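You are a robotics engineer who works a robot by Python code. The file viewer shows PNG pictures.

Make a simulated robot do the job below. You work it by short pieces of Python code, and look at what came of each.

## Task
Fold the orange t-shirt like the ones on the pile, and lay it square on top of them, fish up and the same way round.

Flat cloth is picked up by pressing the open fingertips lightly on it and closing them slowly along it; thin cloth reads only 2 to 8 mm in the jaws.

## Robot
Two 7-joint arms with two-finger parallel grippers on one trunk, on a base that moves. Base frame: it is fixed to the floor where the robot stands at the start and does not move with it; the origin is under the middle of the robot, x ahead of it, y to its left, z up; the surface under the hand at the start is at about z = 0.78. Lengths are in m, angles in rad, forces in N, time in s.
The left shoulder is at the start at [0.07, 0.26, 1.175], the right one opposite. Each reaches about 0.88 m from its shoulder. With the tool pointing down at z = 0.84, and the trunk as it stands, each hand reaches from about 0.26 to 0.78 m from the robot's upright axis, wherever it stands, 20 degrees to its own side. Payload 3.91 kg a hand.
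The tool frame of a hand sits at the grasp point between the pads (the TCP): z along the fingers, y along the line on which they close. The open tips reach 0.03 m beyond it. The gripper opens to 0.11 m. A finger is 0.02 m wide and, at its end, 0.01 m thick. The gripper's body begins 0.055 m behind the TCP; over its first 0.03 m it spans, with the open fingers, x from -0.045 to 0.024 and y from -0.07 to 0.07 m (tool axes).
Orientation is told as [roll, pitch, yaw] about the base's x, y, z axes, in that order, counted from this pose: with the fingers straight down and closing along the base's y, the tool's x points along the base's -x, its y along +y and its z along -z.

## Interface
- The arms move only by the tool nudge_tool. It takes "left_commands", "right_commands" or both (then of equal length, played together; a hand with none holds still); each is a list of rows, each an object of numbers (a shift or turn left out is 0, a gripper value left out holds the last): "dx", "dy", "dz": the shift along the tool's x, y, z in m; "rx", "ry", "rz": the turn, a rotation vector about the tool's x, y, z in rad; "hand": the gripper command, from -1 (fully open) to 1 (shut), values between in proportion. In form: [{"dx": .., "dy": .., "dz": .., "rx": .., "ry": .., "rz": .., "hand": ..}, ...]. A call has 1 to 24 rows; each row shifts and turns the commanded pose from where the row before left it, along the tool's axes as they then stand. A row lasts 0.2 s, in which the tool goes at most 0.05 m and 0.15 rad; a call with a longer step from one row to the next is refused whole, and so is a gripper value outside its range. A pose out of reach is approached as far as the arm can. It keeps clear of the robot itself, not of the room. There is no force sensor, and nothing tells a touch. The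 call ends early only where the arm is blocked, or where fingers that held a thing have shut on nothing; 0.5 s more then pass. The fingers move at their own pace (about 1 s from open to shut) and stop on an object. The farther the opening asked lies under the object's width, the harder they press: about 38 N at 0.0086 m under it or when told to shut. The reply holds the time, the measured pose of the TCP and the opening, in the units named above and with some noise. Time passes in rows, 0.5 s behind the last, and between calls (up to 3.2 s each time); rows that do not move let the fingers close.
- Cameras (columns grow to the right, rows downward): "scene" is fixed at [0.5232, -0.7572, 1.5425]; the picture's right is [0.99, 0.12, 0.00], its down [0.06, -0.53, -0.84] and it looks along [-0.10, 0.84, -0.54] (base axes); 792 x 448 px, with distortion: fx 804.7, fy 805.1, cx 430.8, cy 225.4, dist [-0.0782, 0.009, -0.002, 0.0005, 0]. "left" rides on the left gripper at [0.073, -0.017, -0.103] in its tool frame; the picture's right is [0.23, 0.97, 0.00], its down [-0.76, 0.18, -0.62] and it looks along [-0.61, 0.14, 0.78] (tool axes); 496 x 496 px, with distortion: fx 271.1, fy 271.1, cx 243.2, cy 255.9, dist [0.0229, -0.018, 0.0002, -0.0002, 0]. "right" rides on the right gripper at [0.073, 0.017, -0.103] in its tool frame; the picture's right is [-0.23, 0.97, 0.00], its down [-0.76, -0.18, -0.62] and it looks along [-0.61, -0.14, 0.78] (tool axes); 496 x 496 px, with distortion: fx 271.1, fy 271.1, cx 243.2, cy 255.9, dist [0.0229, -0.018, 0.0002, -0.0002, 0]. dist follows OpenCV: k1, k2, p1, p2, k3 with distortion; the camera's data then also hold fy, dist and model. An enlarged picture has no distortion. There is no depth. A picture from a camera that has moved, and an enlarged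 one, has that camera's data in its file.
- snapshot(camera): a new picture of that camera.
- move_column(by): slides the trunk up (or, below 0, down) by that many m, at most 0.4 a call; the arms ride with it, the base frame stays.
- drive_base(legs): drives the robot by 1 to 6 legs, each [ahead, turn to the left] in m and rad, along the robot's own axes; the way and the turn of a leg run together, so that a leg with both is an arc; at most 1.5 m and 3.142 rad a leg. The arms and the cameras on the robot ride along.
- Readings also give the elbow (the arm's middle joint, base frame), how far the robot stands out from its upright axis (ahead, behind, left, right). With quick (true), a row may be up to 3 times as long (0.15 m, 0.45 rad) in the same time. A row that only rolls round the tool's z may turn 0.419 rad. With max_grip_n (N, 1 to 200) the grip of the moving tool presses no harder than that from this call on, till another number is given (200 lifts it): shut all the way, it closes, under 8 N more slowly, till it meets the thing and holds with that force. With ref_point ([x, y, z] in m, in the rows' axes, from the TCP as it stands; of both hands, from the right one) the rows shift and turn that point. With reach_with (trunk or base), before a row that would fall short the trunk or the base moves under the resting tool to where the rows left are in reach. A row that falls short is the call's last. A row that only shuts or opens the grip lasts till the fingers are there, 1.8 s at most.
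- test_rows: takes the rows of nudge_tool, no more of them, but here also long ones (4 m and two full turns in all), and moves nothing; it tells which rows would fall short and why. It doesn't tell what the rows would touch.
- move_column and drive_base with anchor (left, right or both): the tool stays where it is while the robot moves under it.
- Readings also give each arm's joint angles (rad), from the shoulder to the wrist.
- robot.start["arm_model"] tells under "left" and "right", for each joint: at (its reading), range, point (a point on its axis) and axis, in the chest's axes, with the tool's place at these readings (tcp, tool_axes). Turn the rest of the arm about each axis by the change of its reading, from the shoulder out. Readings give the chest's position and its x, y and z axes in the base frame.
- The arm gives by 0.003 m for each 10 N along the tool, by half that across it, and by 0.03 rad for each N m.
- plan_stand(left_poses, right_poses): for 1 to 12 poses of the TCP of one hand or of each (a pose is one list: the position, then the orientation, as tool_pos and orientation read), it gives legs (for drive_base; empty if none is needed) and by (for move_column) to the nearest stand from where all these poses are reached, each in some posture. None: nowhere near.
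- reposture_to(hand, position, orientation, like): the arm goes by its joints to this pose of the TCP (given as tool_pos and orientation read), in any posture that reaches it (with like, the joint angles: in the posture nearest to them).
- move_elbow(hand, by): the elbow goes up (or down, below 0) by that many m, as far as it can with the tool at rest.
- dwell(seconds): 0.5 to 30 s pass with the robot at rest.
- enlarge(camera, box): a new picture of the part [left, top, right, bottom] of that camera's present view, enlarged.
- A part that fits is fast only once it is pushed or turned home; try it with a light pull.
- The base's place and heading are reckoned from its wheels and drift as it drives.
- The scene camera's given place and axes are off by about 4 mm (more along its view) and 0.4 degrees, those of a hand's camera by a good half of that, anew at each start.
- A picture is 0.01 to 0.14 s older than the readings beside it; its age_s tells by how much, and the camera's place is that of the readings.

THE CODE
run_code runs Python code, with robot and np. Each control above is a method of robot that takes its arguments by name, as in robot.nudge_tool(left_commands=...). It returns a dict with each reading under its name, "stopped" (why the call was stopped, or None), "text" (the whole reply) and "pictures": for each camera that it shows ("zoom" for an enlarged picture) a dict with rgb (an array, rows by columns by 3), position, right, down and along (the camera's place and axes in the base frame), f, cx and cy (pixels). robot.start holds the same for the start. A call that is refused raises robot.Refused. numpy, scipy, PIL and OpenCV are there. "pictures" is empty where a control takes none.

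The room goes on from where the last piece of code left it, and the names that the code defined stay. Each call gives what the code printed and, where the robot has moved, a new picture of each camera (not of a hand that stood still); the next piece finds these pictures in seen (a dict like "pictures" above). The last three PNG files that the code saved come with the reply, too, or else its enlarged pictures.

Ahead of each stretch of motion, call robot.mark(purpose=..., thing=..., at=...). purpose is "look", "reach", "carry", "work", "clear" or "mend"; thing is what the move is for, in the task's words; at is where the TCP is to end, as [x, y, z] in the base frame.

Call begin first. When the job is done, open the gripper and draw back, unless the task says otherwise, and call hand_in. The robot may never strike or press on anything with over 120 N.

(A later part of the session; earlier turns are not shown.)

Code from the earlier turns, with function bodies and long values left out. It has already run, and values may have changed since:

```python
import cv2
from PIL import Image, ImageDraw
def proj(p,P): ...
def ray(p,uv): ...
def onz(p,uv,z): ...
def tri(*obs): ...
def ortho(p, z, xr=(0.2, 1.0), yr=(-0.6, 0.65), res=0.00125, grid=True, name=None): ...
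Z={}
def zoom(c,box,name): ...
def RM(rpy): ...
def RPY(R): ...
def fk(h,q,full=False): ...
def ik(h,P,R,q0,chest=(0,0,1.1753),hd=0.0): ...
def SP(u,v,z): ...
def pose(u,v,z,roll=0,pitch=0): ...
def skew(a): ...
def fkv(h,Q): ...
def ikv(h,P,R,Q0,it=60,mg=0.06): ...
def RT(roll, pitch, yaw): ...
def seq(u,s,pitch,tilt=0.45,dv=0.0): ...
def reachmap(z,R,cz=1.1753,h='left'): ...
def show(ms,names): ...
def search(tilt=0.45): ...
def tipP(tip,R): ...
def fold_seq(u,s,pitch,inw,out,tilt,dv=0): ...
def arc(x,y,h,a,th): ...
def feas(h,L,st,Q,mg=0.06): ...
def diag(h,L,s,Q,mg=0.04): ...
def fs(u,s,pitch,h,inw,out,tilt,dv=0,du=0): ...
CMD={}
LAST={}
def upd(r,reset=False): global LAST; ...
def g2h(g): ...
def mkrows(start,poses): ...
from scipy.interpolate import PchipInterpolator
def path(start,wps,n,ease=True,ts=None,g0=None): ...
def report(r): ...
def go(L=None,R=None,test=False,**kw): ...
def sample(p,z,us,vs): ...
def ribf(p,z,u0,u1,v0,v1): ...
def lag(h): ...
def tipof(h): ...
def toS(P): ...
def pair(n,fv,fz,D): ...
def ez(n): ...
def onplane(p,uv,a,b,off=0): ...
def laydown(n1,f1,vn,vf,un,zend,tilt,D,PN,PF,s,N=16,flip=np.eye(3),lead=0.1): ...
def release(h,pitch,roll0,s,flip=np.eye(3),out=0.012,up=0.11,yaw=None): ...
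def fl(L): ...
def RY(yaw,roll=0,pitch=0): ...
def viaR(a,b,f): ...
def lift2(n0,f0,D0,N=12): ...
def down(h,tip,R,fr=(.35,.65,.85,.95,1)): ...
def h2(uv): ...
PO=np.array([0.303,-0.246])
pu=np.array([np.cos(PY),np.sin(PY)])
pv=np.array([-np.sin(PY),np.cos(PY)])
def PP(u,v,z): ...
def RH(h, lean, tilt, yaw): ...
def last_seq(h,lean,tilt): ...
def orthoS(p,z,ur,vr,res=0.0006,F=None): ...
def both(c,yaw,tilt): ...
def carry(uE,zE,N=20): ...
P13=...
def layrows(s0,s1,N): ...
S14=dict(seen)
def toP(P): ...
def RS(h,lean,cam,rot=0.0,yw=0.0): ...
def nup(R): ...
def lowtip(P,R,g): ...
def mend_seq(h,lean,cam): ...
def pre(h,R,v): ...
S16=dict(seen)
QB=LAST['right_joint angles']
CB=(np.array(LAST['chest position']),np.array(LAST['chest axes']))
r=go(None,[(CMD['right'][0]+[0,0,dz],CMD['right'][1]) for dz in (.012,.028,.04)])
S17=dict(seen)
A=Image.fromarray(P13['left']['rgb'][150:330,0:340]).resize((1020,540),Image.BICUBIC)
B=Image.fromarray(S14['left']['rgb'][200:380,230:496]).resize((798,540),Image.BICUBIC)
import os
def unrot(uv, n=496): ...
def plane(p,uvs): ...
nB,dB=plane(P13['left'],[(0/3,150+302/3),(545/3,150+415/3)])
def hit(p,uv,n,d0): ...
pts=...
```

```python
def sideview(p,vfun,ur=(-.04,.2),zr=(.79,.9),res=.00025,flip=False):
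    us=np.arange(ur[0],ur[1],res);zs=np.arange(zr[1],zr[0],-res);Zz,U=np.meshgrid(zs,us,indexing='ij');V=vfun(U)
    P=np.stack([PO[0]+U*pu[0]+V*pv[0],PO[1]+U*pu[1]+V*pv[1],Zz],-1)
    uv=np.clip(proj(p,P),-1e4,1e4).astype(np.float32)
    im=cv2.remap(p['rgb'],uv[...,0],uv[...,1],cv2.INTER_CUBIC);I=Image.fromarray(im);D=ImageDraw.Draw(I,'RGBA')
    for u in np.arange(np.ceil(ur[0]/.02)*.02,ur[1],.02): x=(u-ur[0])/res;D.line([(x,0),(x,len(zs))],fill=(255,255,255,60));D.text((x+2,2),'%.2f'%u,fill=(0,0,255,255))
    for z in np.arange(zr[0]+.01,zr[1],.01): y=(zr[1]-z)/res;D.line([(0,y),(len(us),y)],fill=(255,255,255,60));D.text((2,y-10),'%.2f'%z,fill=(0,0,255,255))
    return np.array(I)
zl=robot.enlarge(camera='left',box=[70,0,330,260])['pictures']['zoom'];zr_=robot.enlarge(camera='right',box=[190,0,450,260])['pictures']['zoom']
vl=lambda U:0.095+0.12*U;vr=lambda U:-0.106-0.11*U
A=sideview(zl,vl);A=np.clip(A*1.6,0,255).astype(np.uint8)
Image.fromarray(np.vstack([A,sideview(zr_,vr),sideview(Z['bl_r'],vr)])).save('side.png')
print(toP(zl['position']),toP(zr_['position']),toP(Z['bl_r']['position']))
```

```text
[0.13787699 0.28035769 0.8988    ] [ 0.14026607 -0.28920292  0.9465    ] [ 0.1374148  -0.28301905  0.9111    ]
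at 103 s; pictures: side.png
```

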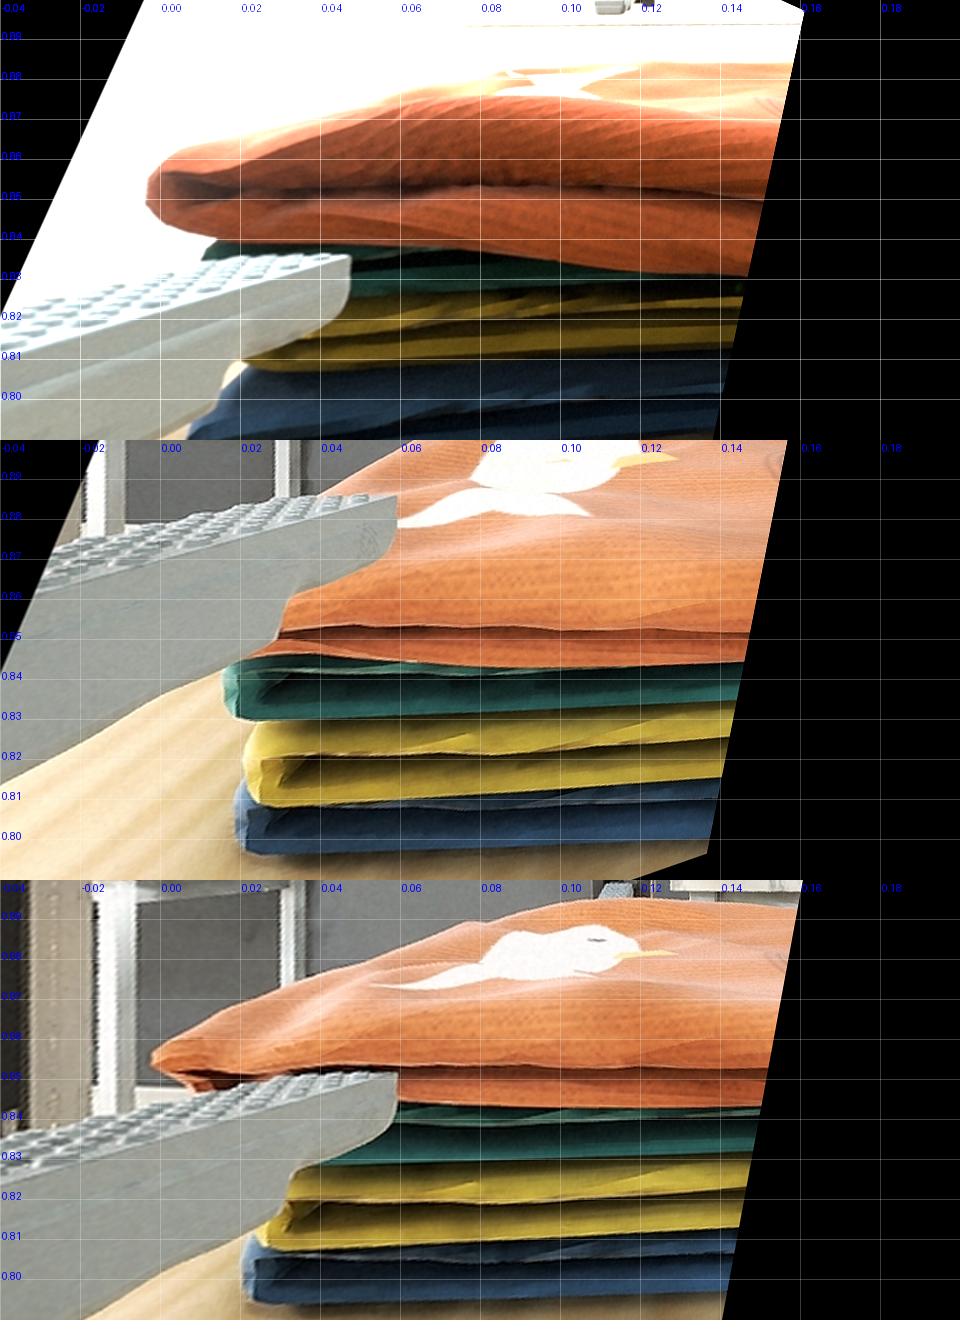

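```python
r=robot.dwell(seconds=0.5) if False else None
upd(LAST,True)
def ctr_clear(L):
    """least distance from the right wrist's centres to the counter and its load"""
    Q=np.array(LAST['right_joint angles']);ch=np.array(LAST['chest position']);ax=np.array(LAST['chest axes']);m=9
    for w in L:
        Q,e=ikv('right',(ax@(w[0]-ch))[None],(ax@w[1])[None],Q,it=15,mg=.01);Q=Q[0]
        pts=ch+fk('right',Q,True)[2][3:]@ax
        for p in pts:
            ye=-0.608-0.06*(p[0]-0.208)
            m=min(m,np.linalg.norm([max(0,.208-p[0]),max(0,p[1]-ye),max(0,p[2]-.909)]),np.linalg.norm([max(0,.36-p[0]),max(0,p[1]+.64),max(0,p[2]-.96)]))
    return round(m,3)
def side_rows(h,keys,N,ease=True):
    K=np.array(keys,float);s=np.r_[0,np.cumsum(np.linalg.norm(np.diff(K[:,:3],axis=0),axis=1)+0.05*np.abs(np.diff(K[:,3]))+1e-5)]
    f=PchipInterpolator(s/s[-1],K);out=[]
    for t in (ez(N) if ease else np.arange(1,N+1)/N):
        u,v,z,ln,g=f(min(t,1));R=RS(h,ln,1);out.append((lowtip(PP(u,v,z),R,g),R,g))
    return out
def lowpad(h,g=None):
    P=np.array(LAST[h+'_tool_pos']);R=RM(LAST[h+'_orientation']);g=LAST[h+'_finger_gap'] if g is None else g
    return toP(P+0.03*R[:,2]-nup(R)*g/2)
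pl,pr_=lowpad('left'),lowpad('right');print(pl,pr_)
KL=[(*pl,.21,.061),(.10,.135,.856,.2,.061),(.094,.113,.856,.2,.061),(.08,.096,.857,.2,.061),(.068,.085,.861,.2,.061)]
KR=[(*pr_,.215,.061),(.10,-.143,.872,.36,.075),(.102,-.132,.851,.37,.075),(.094,-.117,.8505,.35,.075),(.081,-.102,.850,.31,.075),(.07,-.094,.859,.26,.075)]
L=side_rows('left',KL,16,False);R_=side_rows('right',KR,16,False)
print('clearance of wrist centres (radius 0.04)',ctr_clear(R_))
t=go(L,R_,test=True)
```

```text
[0.06449259 0.15238469 0.85849721] [ 0.06929888 -0.1611882   0.90461094]
clearance of wrist centres (radius 0.04) 0.047
every row is in reach
at 103 s; pictures: scene
```

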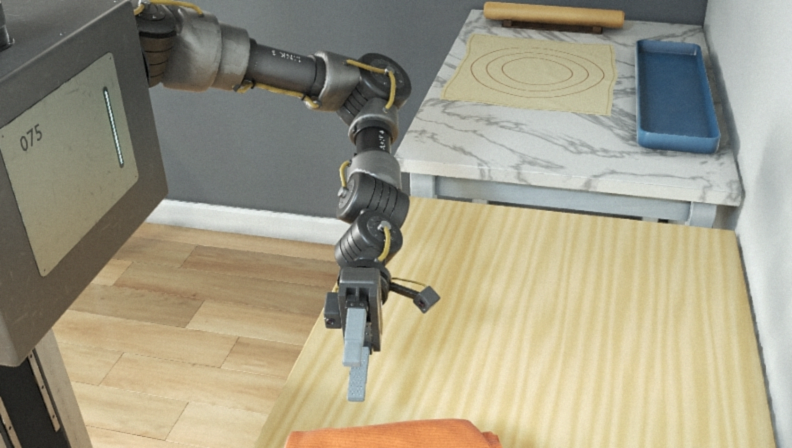

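```python
print([ctr_clear(R_[:i+1][-1:]) for i in range(len(R_))])
print('counter seen empty up to',np.round(onz(P13['left'],[(100/3,150+370/3),(300/3,150+402/3),(530/3,150+432/3),(710/3,150+465/3)],.909),3))
a=S16['left'];b_=S17['left']
for y in (-.70,):
    print([np.round(proj(p,hit(Z['board'],unrot(uv),np.array([0,1.,0]),y)),1) for p in (a,b_) for uv in ((40,292),(345,280))])
im=np.hstack([np.rot90(p['rgb'][0:110,290:380],1) for p in (a,b_)]);Image.fromarray(im).resize((im.shape[1]*5,im.shape[0]*5),Image.BICUBIC).save('a.png')
```

```text
[np.float64(0.047), np.float64(0.054), np.float64(0.06), np.float64(0.065), np.float64(0.069), np.float64(0.072), np.float64(0.074), np.float64(0.076), np.float64(0.08), np.float64(0.086), np.float64(0.087), np.float64(0.088), np.float64(0.088), np.float64(0.086), np.float64(0.086), np.float64(0.086)]
counter seen empty up to [[ 0.262 -0.715  0.909]
 [ 0.406 -0.706  0.909]
 [ 0.585 -0.677  0.909]
 [ 0.738 -0.678  0.909]]
[array([345.3,   2.4]), array([347.3,  42.1]), array([347. ,   4.5]), array([348.8,  44.3])]
at 103 s; pictures: a.png
```

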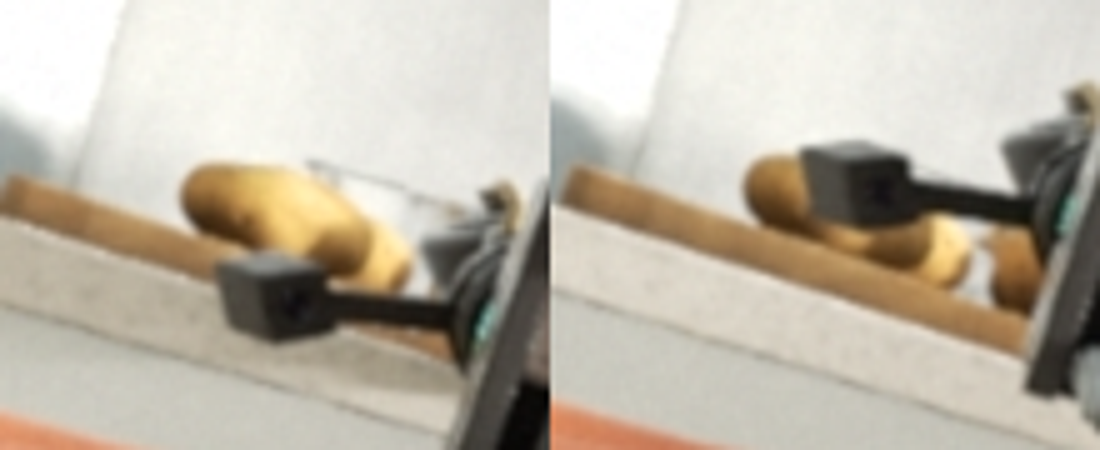

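```python
robot.mark(purpose='mend',thing='orange t-shirt, fingers into the half fold from both sides',at=[float(x) for x in L[-1][0]])
r=go(L,R_);print(lowpad('left'),lowpad('right'),r['chest axes'][2])
def sidezoom():
    a=robot.enlarge(camera='left',box=[60,60,310,310])['pictures']['zoom'];b=robot.enlarge(camera='right',box=[170,60,420,310])['pictures']['zoom']
    im=np.hstack([np.clip(np.rot90(a['rgb'],1)*1.35,0,255).astype(np.uint8),np.rot90(b['rgb'],-1)])
    Image.fromarray(im).resize((1488,744),Image.BICUBIC).save('side.png');return a,b
_=sidezoom()
```

```text
t 106.7 stopped None chest [-0.0786, -0.0464, 1.1781]
  left [0.3606, -0.1316, 0.8973] err [-0.0003  0.0003  0.0004] [1.368, 0.002, -3.053] gap 0.0608 q [1.086, 0.518, -1.745, 1.937, 0.056, -0.07, -0.539]
  right [0.3832, -0.352, 0.9039] err [0.0002 0.0005 0.0009] [-1.309, -0.004, -3.053] gap 0.0752 q [1.468, 1.037, -2.107, 1.587, -0.072, 1.059, -0.653]
[0.0677526  0.08544626 0.86148078] [ 0.0701282  -0.09358583  0.85981703] [0.0001, -0.0003, 1.0]
at 107 s; pictures: scene, right, left, side.png
```

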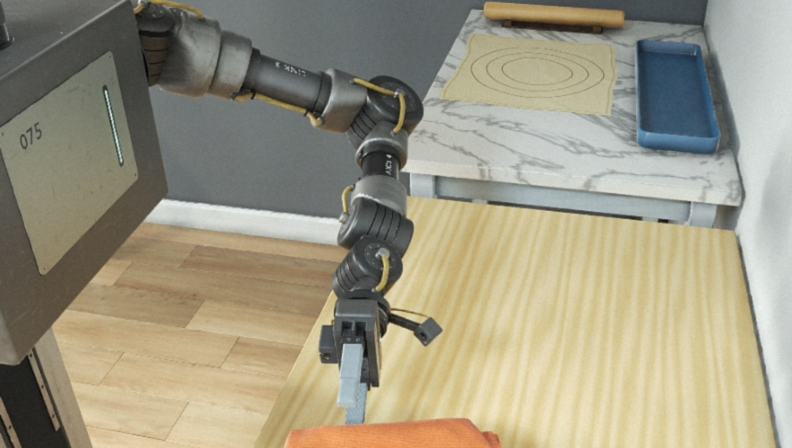

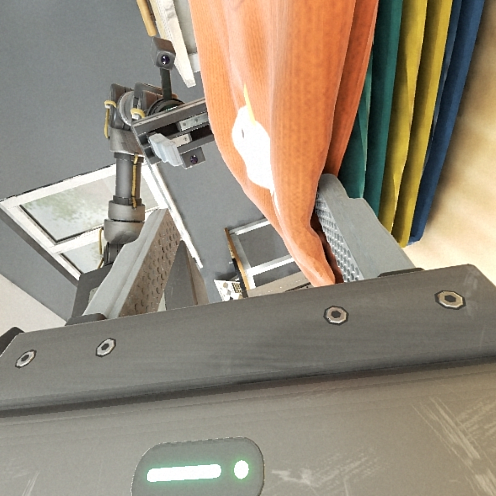

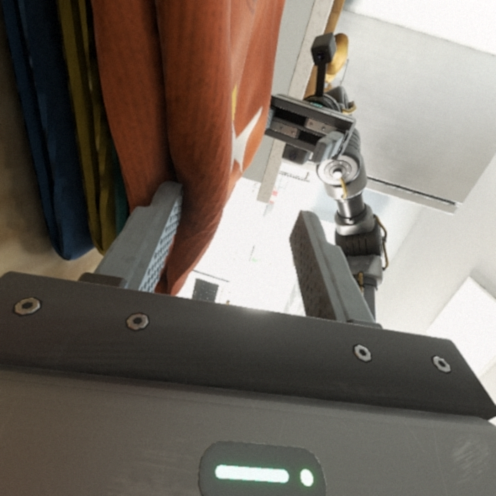

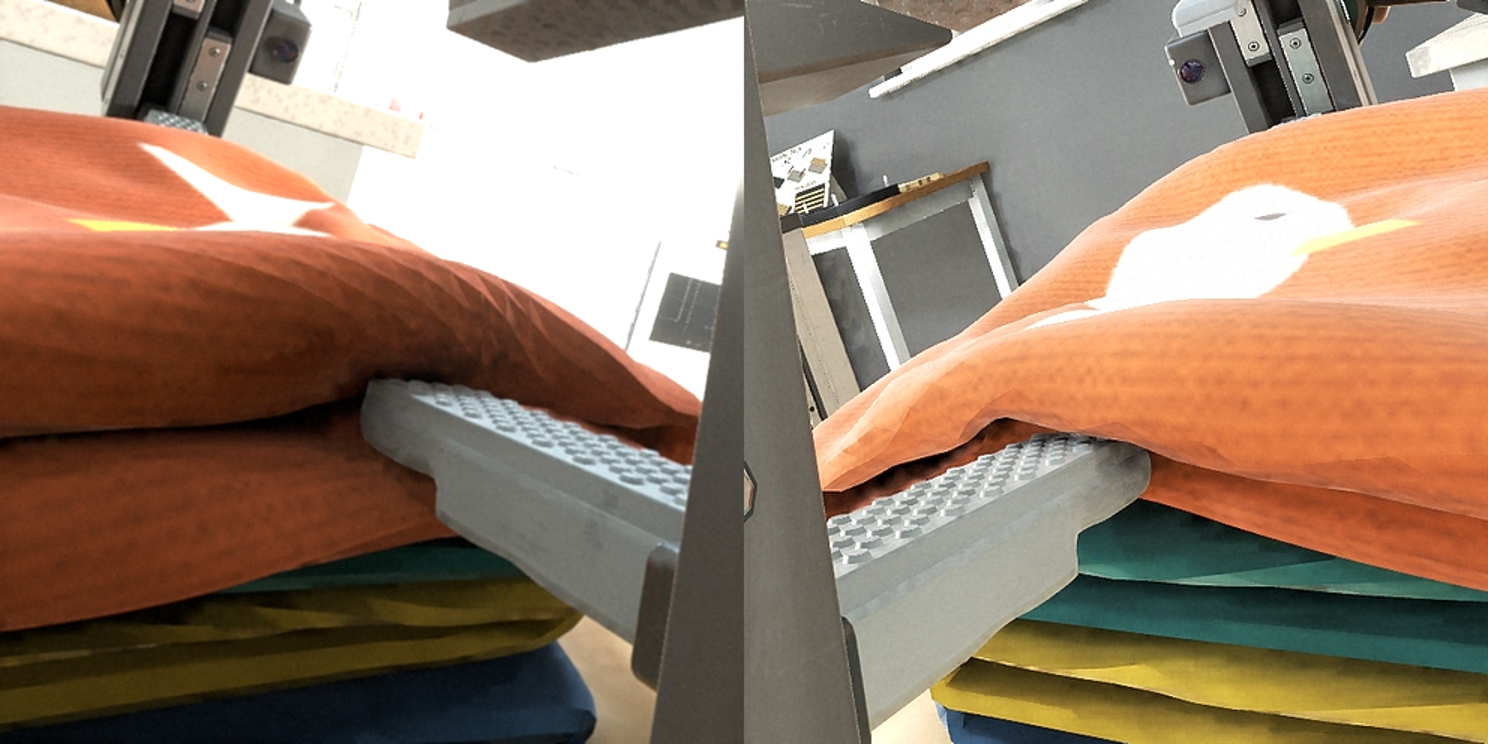

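```python
a=robot.enlarge(camera='right',box=[275,130,385,290])['pictures']['zoom'];b_=robot.enlarge(camera='left',box=[110,130,230,290])['pictures']['zoom']
Image.fromarray(np.rot90(a['rgb'],-1)).resize((992,992),Image.BICUBIC).save('a.png')
Image.fromarray(np.clip(np.rot90(b_['rgb'],1)*1.7,0,255).astype(np.uint8)).resize((992,992),Image.BICUBIC).save('b.png')
```

```text
at 107 s; pictures: a.png, b.png
```

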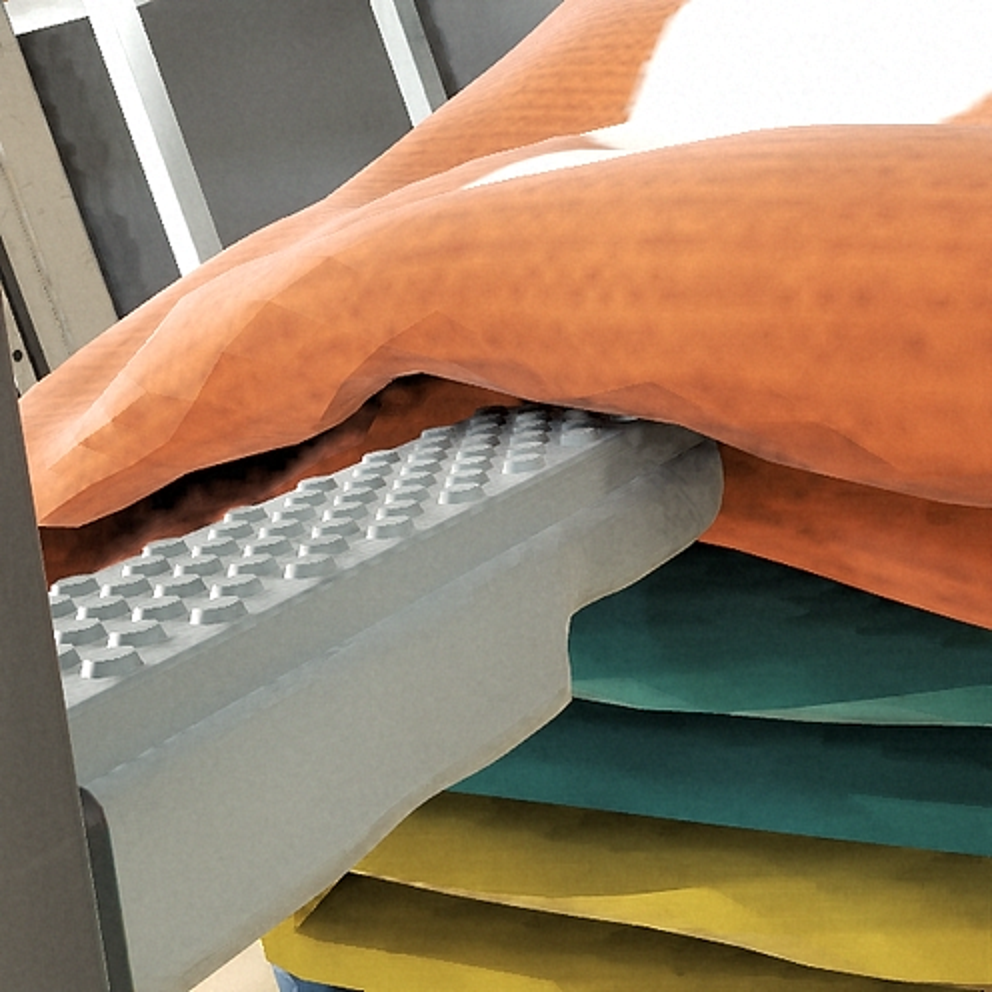

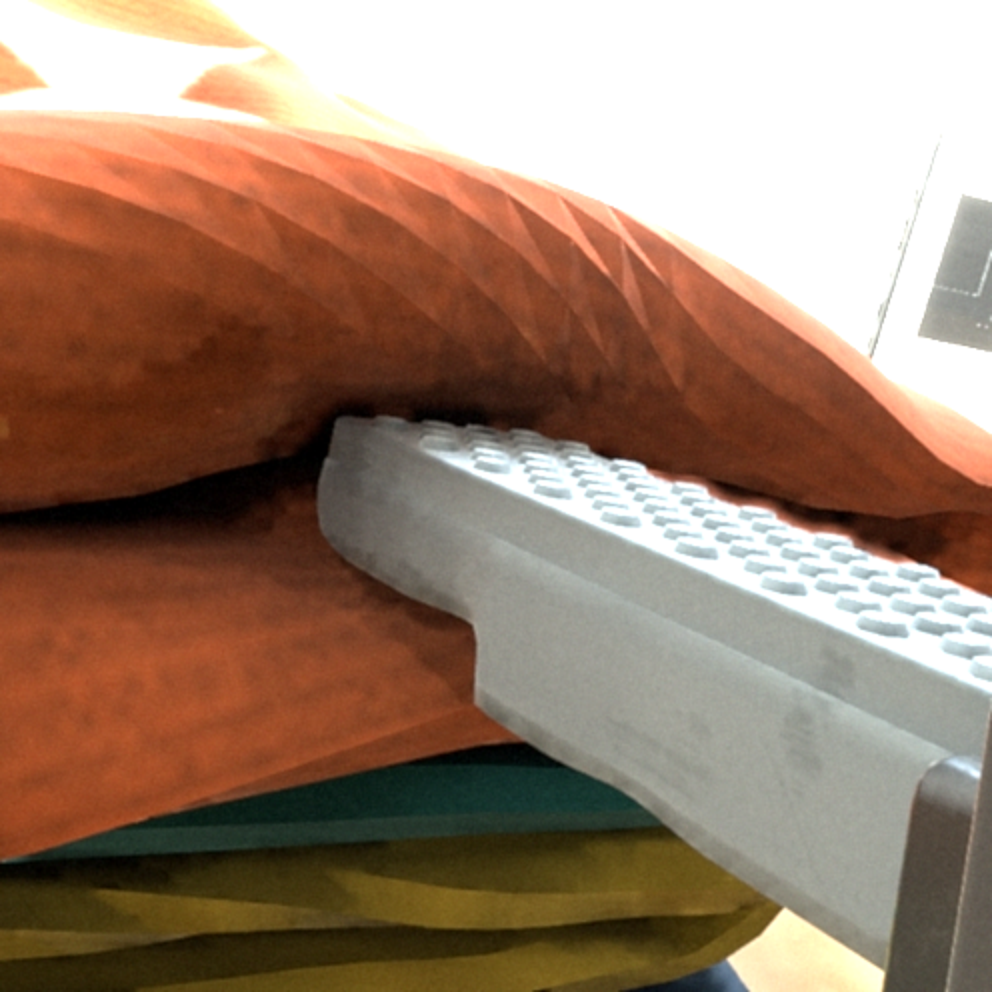

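```python
KL=[(.068,.085,.861,.2,.061),(.095,.083,.861,.17,.061),(.075,.076,.861,.15,.061),(.055,.068,.861,.15,.061)]
KR=[(.07,-.094,.859,.26,.075),(.097,-.094,.867,.22,.075),(.077,-.089,.868,.18,.075),(.057,-.08,.866,.17,.075)]
L=side_rows('left',KL,12,False);R_=side_rows('right',KR,12,False)
print(ctr_clear(R_))
r=go(L,R_);_=sidezoom()
```

```text
0.079
t 109.5 stopped None chest [-0.0787, -0.0464, 1.1781]
  left [0.3493, -0.147, 0.8949] err [-0.      0.0013 -0.0007] [1.422, 0.002, -3.049] gap 0.0608 q [1.025, 0.485, -1.726, 1.925, 0.098, -0.07, -0.592]
  right [0.3691, -0.3433, 0.9085] err [-0.      0.0003  0.0005] [-1.4, 0.0, -3.053] gap 0.0752 q [1.379, 1.066, -2.028, 1.621, -0.016, 1.082, -0.63]
at 110 s; pictures: scene, right, left, side.png
```

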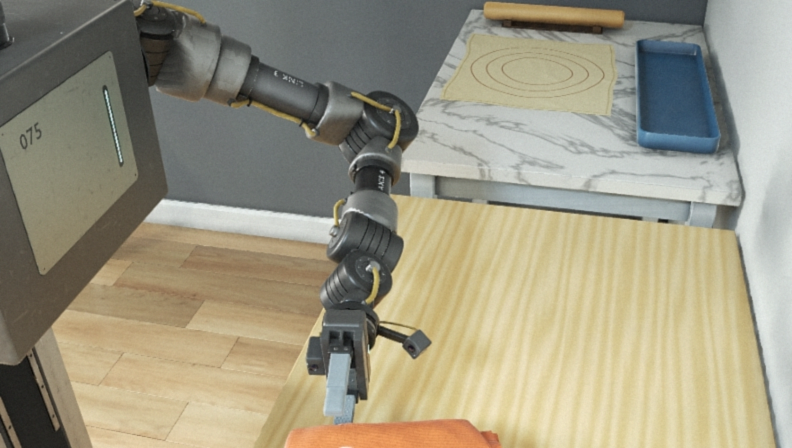

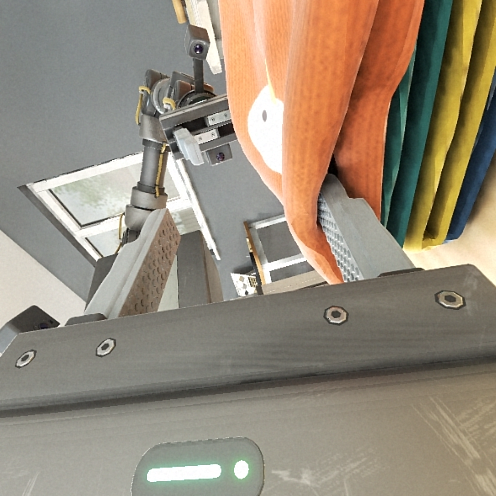

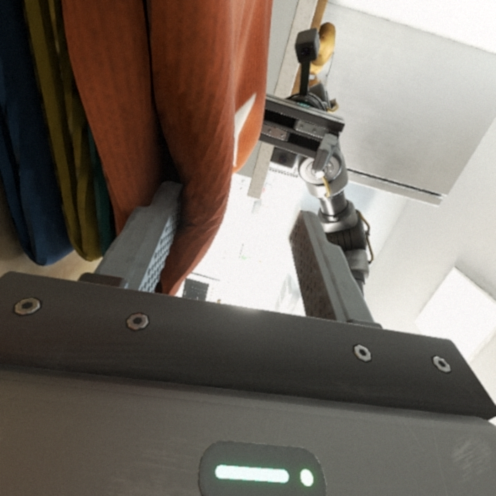

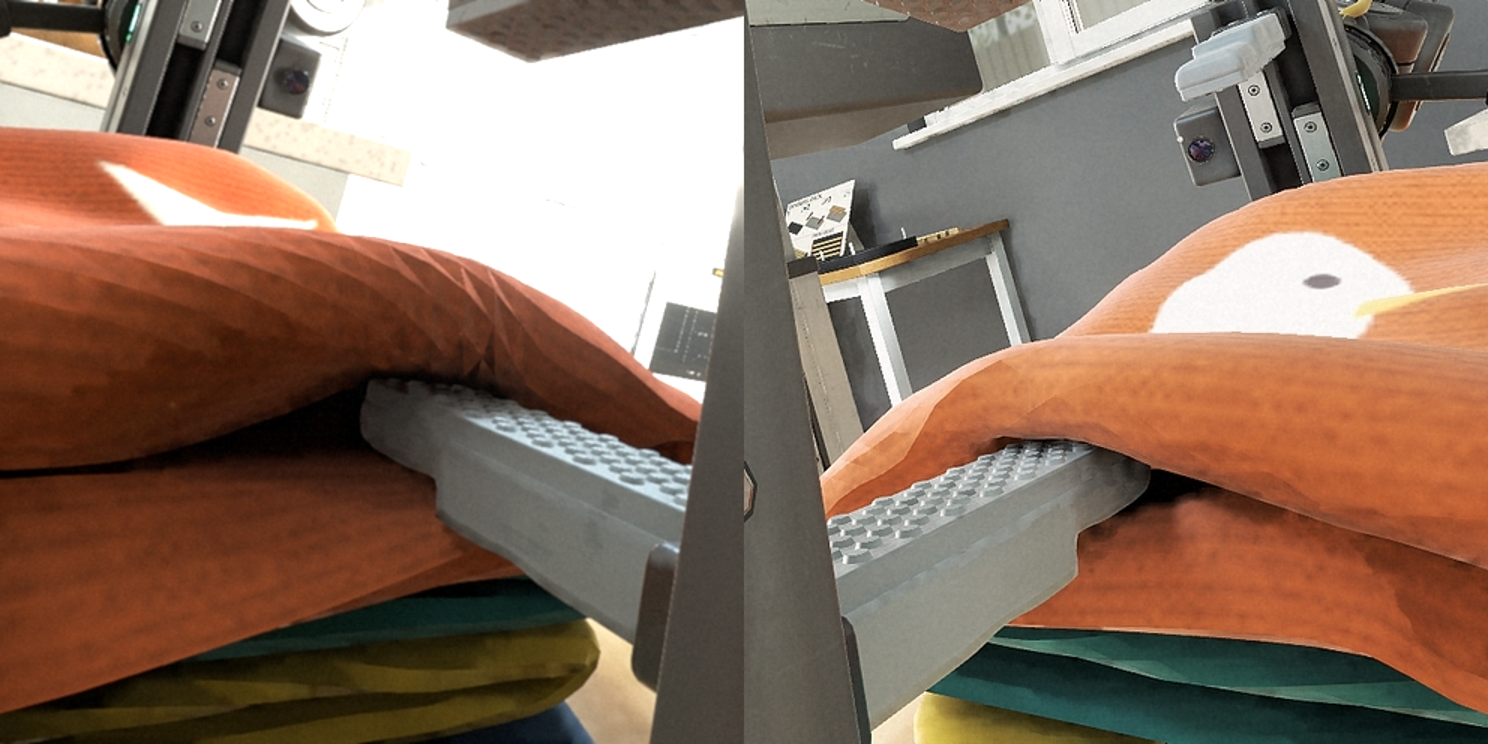

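```python
KL=[(.055,.068,.861,.15,.061),(.035,.055,.859,.14,.061),(.052,.046,.859,.13,.061),(.03,.038,.858,.13,.061),(.014,.036,.858,.13,.061)]
KR=[(.057,-.08,.866,.17,.075),(.036,-.066,.862,.15,.072),(.053,-.056,.861,.13,.068),(.03,-.048,.859,.13,.064),(.014,-.046,.858,.13,.061)]
L=side_rows('left',KL,14,False);R_=side_rows('right',KR,14,False)
print(ctr_clear(R_))
robot.mark(purpose='mend',thing='orange t-shirt, fingers into the half fold from both sides',at=[float(x) for x in L[-1][0]])
t=go(L,R_,test=True)
if 'every row' in t['text']:
    r=go(L,R_);_=sidezoom()
```

```text
0.086
every row is in reach
t 112.8 stopped None chest [-0.0785, -0.0461, 1.1774]
  left [0.3109, -0.1826, 0.8922] err [-0.0004  0.0006  0.0001] [1.44, 0.005, -3.049] gap 0.0608 q [0.967, 0.396, -1.742, 1.96, 0.147, -0.185, -0.661]
  right [0.3241, -0.3153, 0.8929] err [0.0007 0.0009 0.0008] [-1.443, 0.0, -3.053] gap 0.0619 q [1.319, 1.096, -2.068, 1.766, 0.052, 0.977, -0.672]
at 113 s; pictures: scene, right, left, side.png
```

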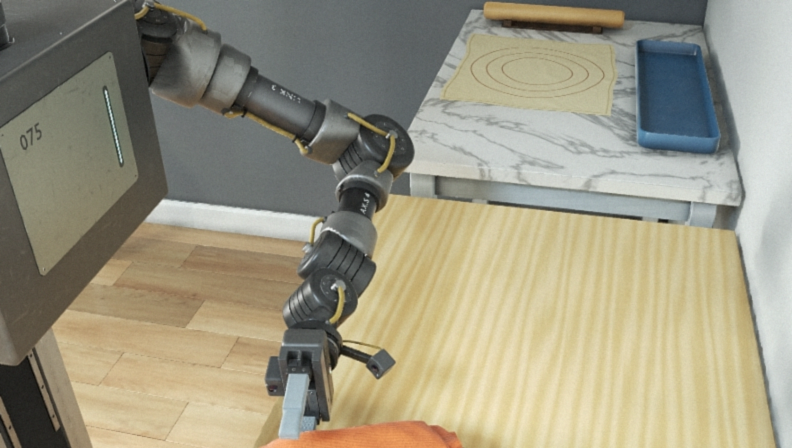

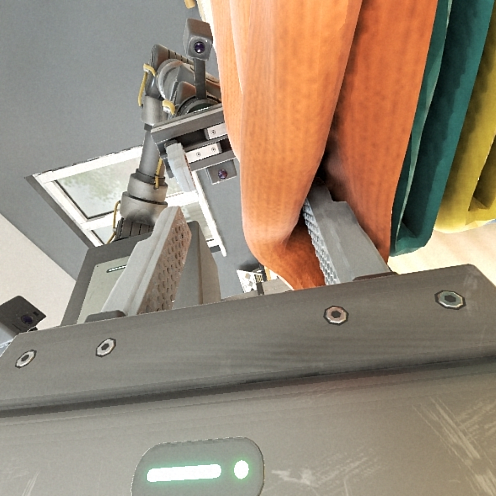

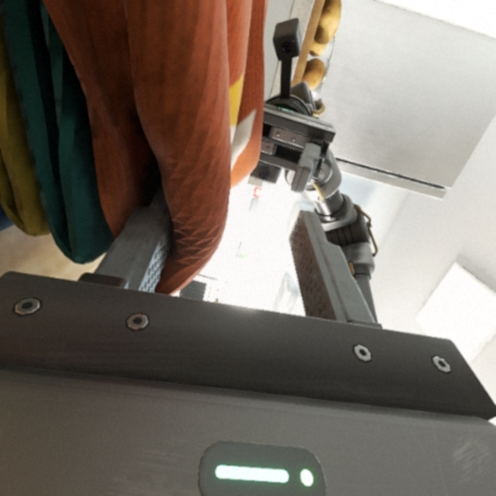

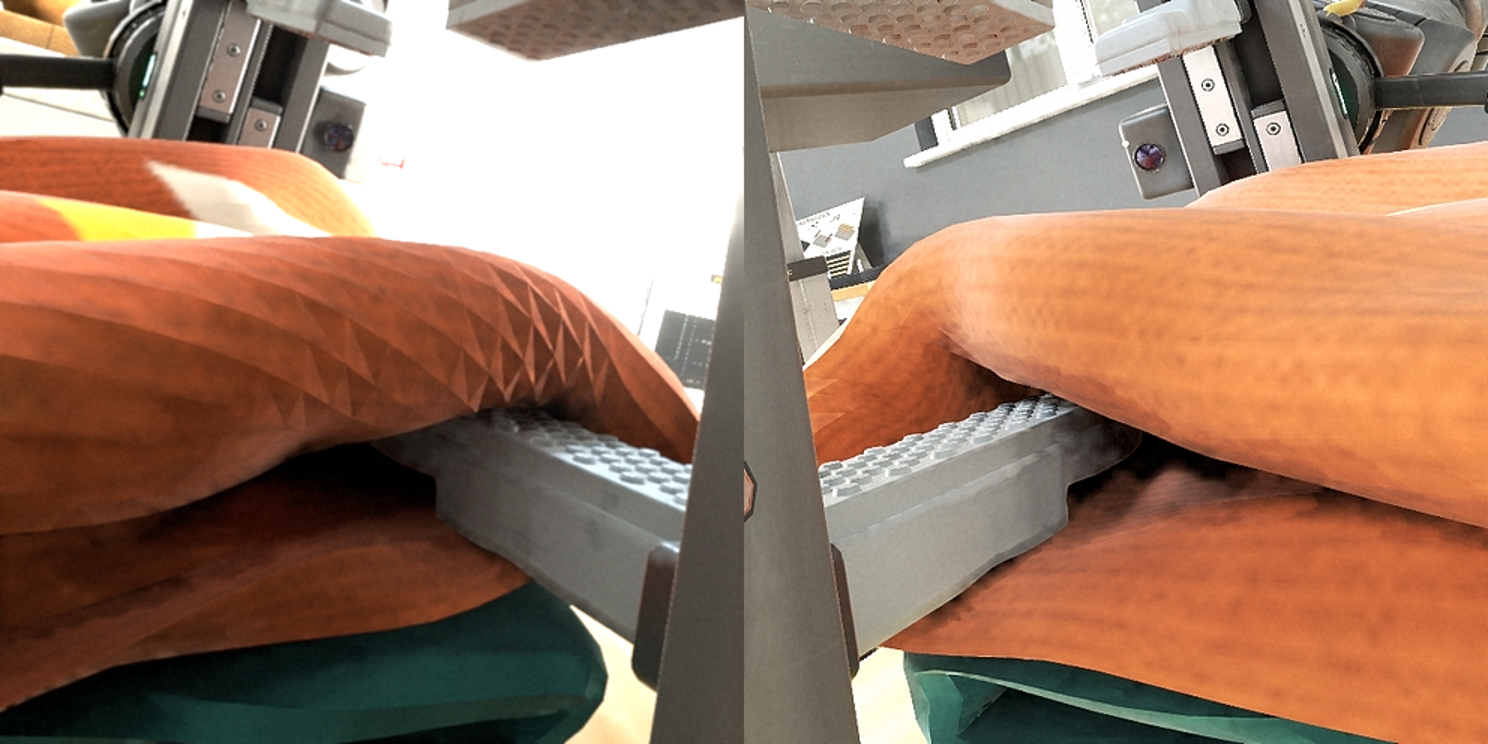

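```python
S18=dict(seen)
p=zoom('scene',[230,340,510,448],'z3')
print('before',[np.round(toP(x),3) for x in onz(S17['scene'],[(290,433),(466,419),(499,440)],.855)])
a=robot.enlarge(camera='right',box=[180,120,400,340])['pictures']['zoom'];b_=robot.enlarge(camera='left',box=[70,120,290,340])['pictures']['zoom']
Image.fromarray(np.hstack([np.clip(np.rot90(b_['rgb'],1)*1.5,0,255).astype(np.uint8),np.rot90(a['rgb'],-1)])).resize((1488,744),Image.BICUBIC).save('side.png')
for h in ('left','right'):
    for u in (0,-.02,-.04): print(h,u,np.round(proj(S18[h],PP(u,.095 if h=='left' else -.105,.852))))
print([ (u,np.round(proj(p,PP(u,.1,.852)))) for u in (0,-.02,-.04)])
```

```text
before [array([-0.004,  0.108,  0.855]), array([0.196, 0.136, 0.855]), array([0.233, 0.104, 0.855])]
left 0 [128. 292.]
left -0.02 [129. 323.]
left -0.04 [131. 348.]
right 0 [361. 297.]
right -0.02 [360. 328.]
right -0.04 [358. 353.]
[(0, array([180., 354.])), (-0.02, array([130., 353.])), (-0.04, array([ 81., 352.]))]
at 113 s; pictures: z3.png, side.png
```

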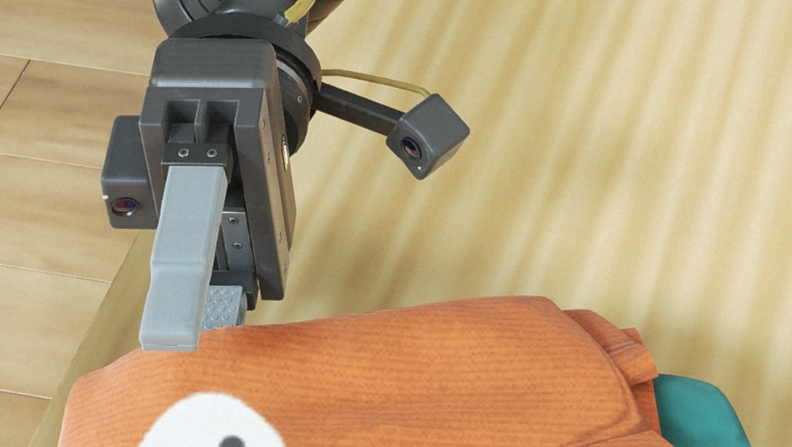

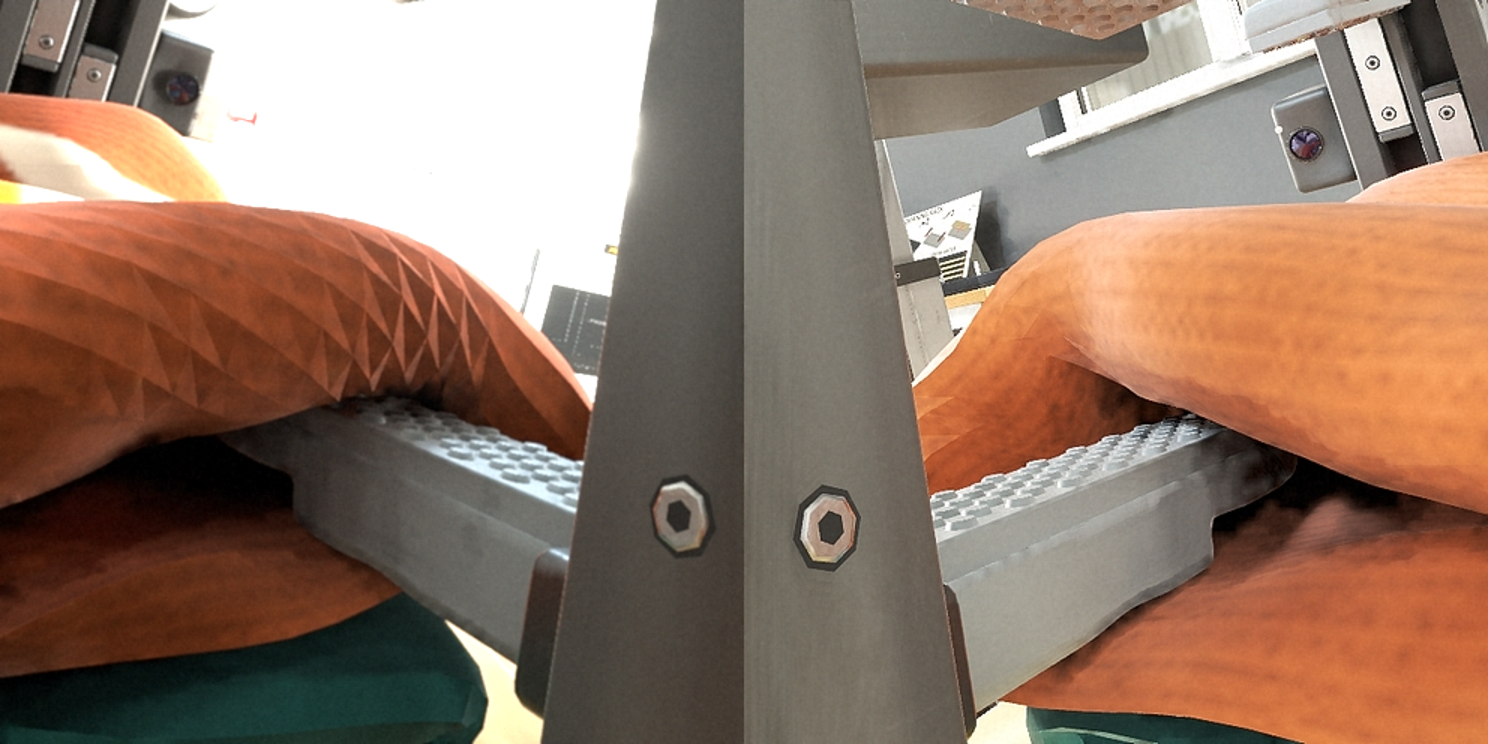

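```python
KL=[(.014,.036,.858,.13,.061),(.014,.036,.850,.13,.061)]
KR=[(.014,-.046,.858,.13,.061),(.014,-.046,.862,.13,.061)]
L=side_rows('left',KL,3,False);R_=side_rows('right',KR,3,False)
R2=side_rows('right',[(.014,-.046,.862,.13,.061),(-.012,-.046,.861,.12,.061),(-.034,-.046,.857,.11,.061)],7)
L+= [L[-1]]*7;R_+=R2
print(ctr_clear(R_))
t=go(L,R_,test=True)
if 'every row' in t['text']:
    r=go(L,R_);_=sidezoom();p=zoom('scene',[230,340,510,448],'z3')
```

```text
0.076
every row is in reach
t 115.2 stopped None chest [-0.0795, -0.0458, 1.1774]
  left [0.3109, -0.1824, 0.8897] err [-0.0004  0.0008  0.0056] [1.447, 0.007, -3.049] gap 0.0594 q [0.958, 0.396, -1.742, 1.948, 0.154, -0.169, -0.672]
  right [0.2755, -0.3201, 0.8917] err [-0.0002  0.0012  0.0011] [-1.459, 0.002, -3.054] gap 0.0619 q [1.306, 1.187, -2.107, 1.887, 0.023, 0.944, -0.764]
at 115 s; pictures: scene, right, side.png, z3.png
```

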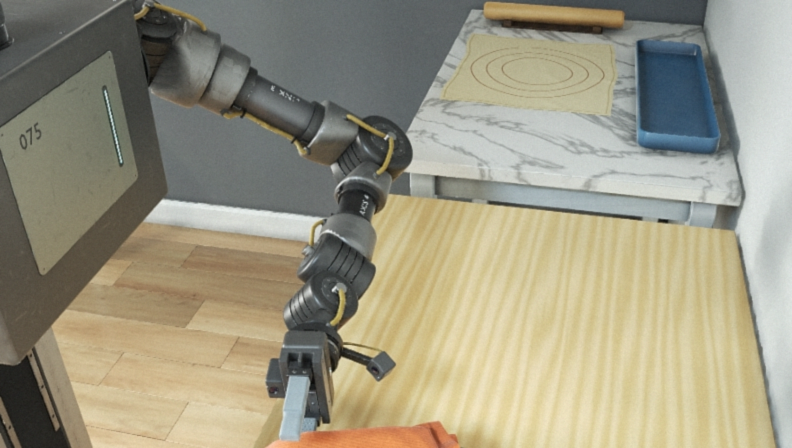

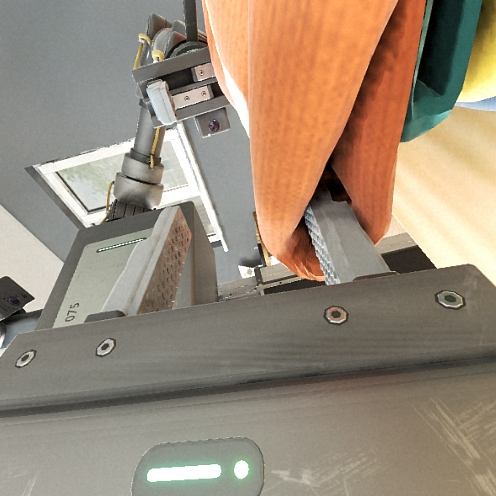

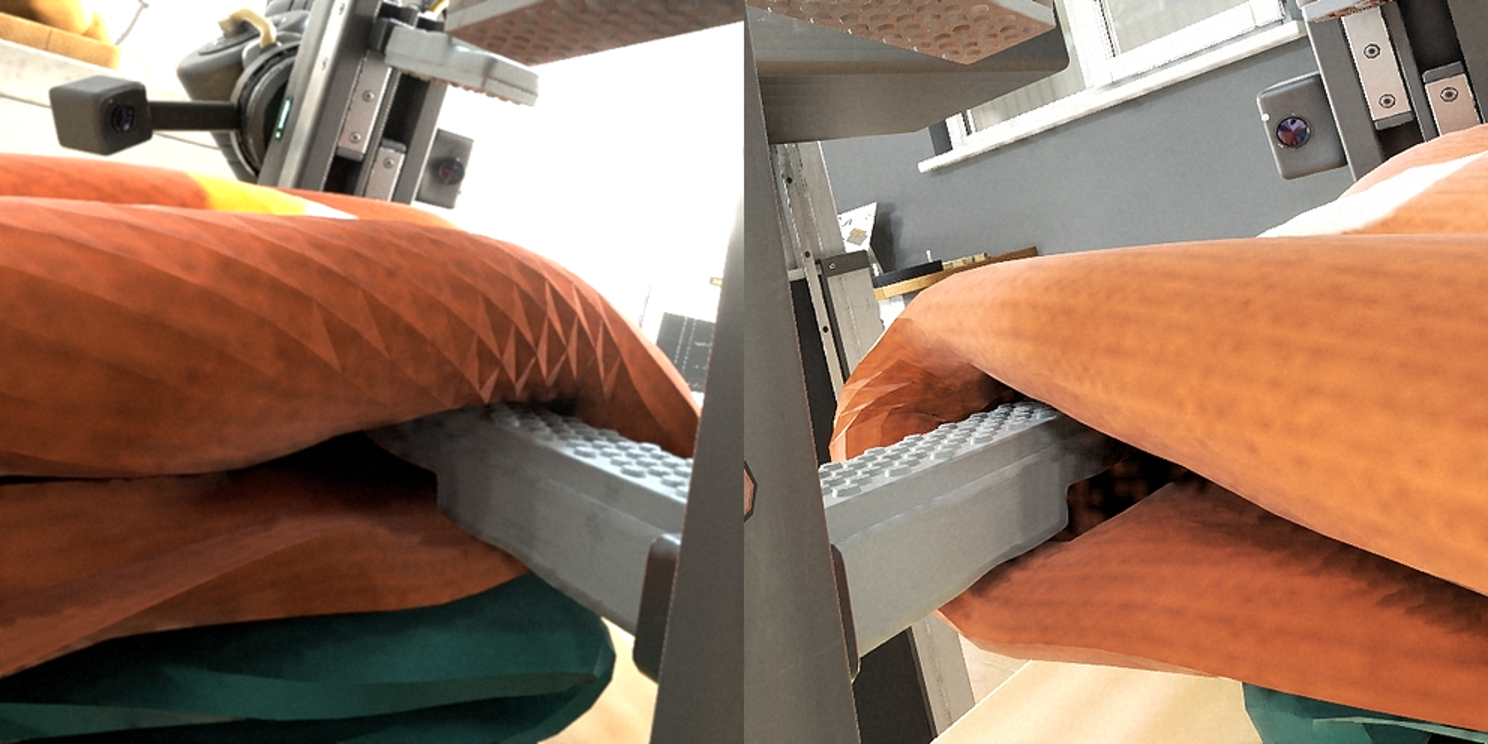

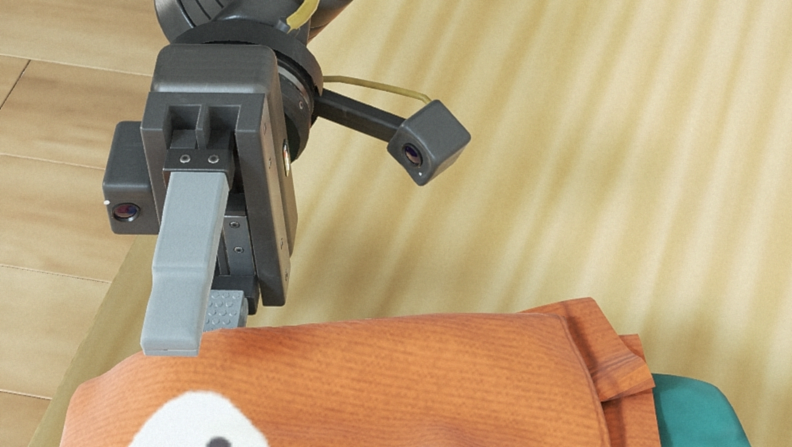

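```python
L=side_rows('left',[(.014,.036,.850,.13,.061),(.014,.036,.864,.12,.061)],3,False)+side_rows('left',[(.014,.036,.864,.12,.061),(-.015,.036,.862,.11,.061),(-.04,.036,.858,.11,.061)],8)
t=go(L,None,test=True)
if 'every row' in t['text']:
    r=go(L,None);_=sidezoom();p=zoom('scene',[200,340,480,448],'z3')
```

```text
every row is in reach
t 117.9 stopped None chest [-0.0786, -0.0463, 1.1778]
  left [0.2571, -0.1866, 0.8912] err [-0.0004  0.0008 -0.0004] [1.464, 0.0, -3.049] gap 0.0608 q [0.876, 0.38, -1.775, 2.061, 0.22, -0.281, -0.787]
  right [0.2761, -0.3203, 0.8915] err [0.0004 0.001  0.0009] [-1.459, 0.0, -3.053] gap 0.0619 q [1.304, 1.185, -2.107, 1.885, 0.021, 0.946, -0.763]
at 118 s; pictures: scene, left, side.png, z3.png
```

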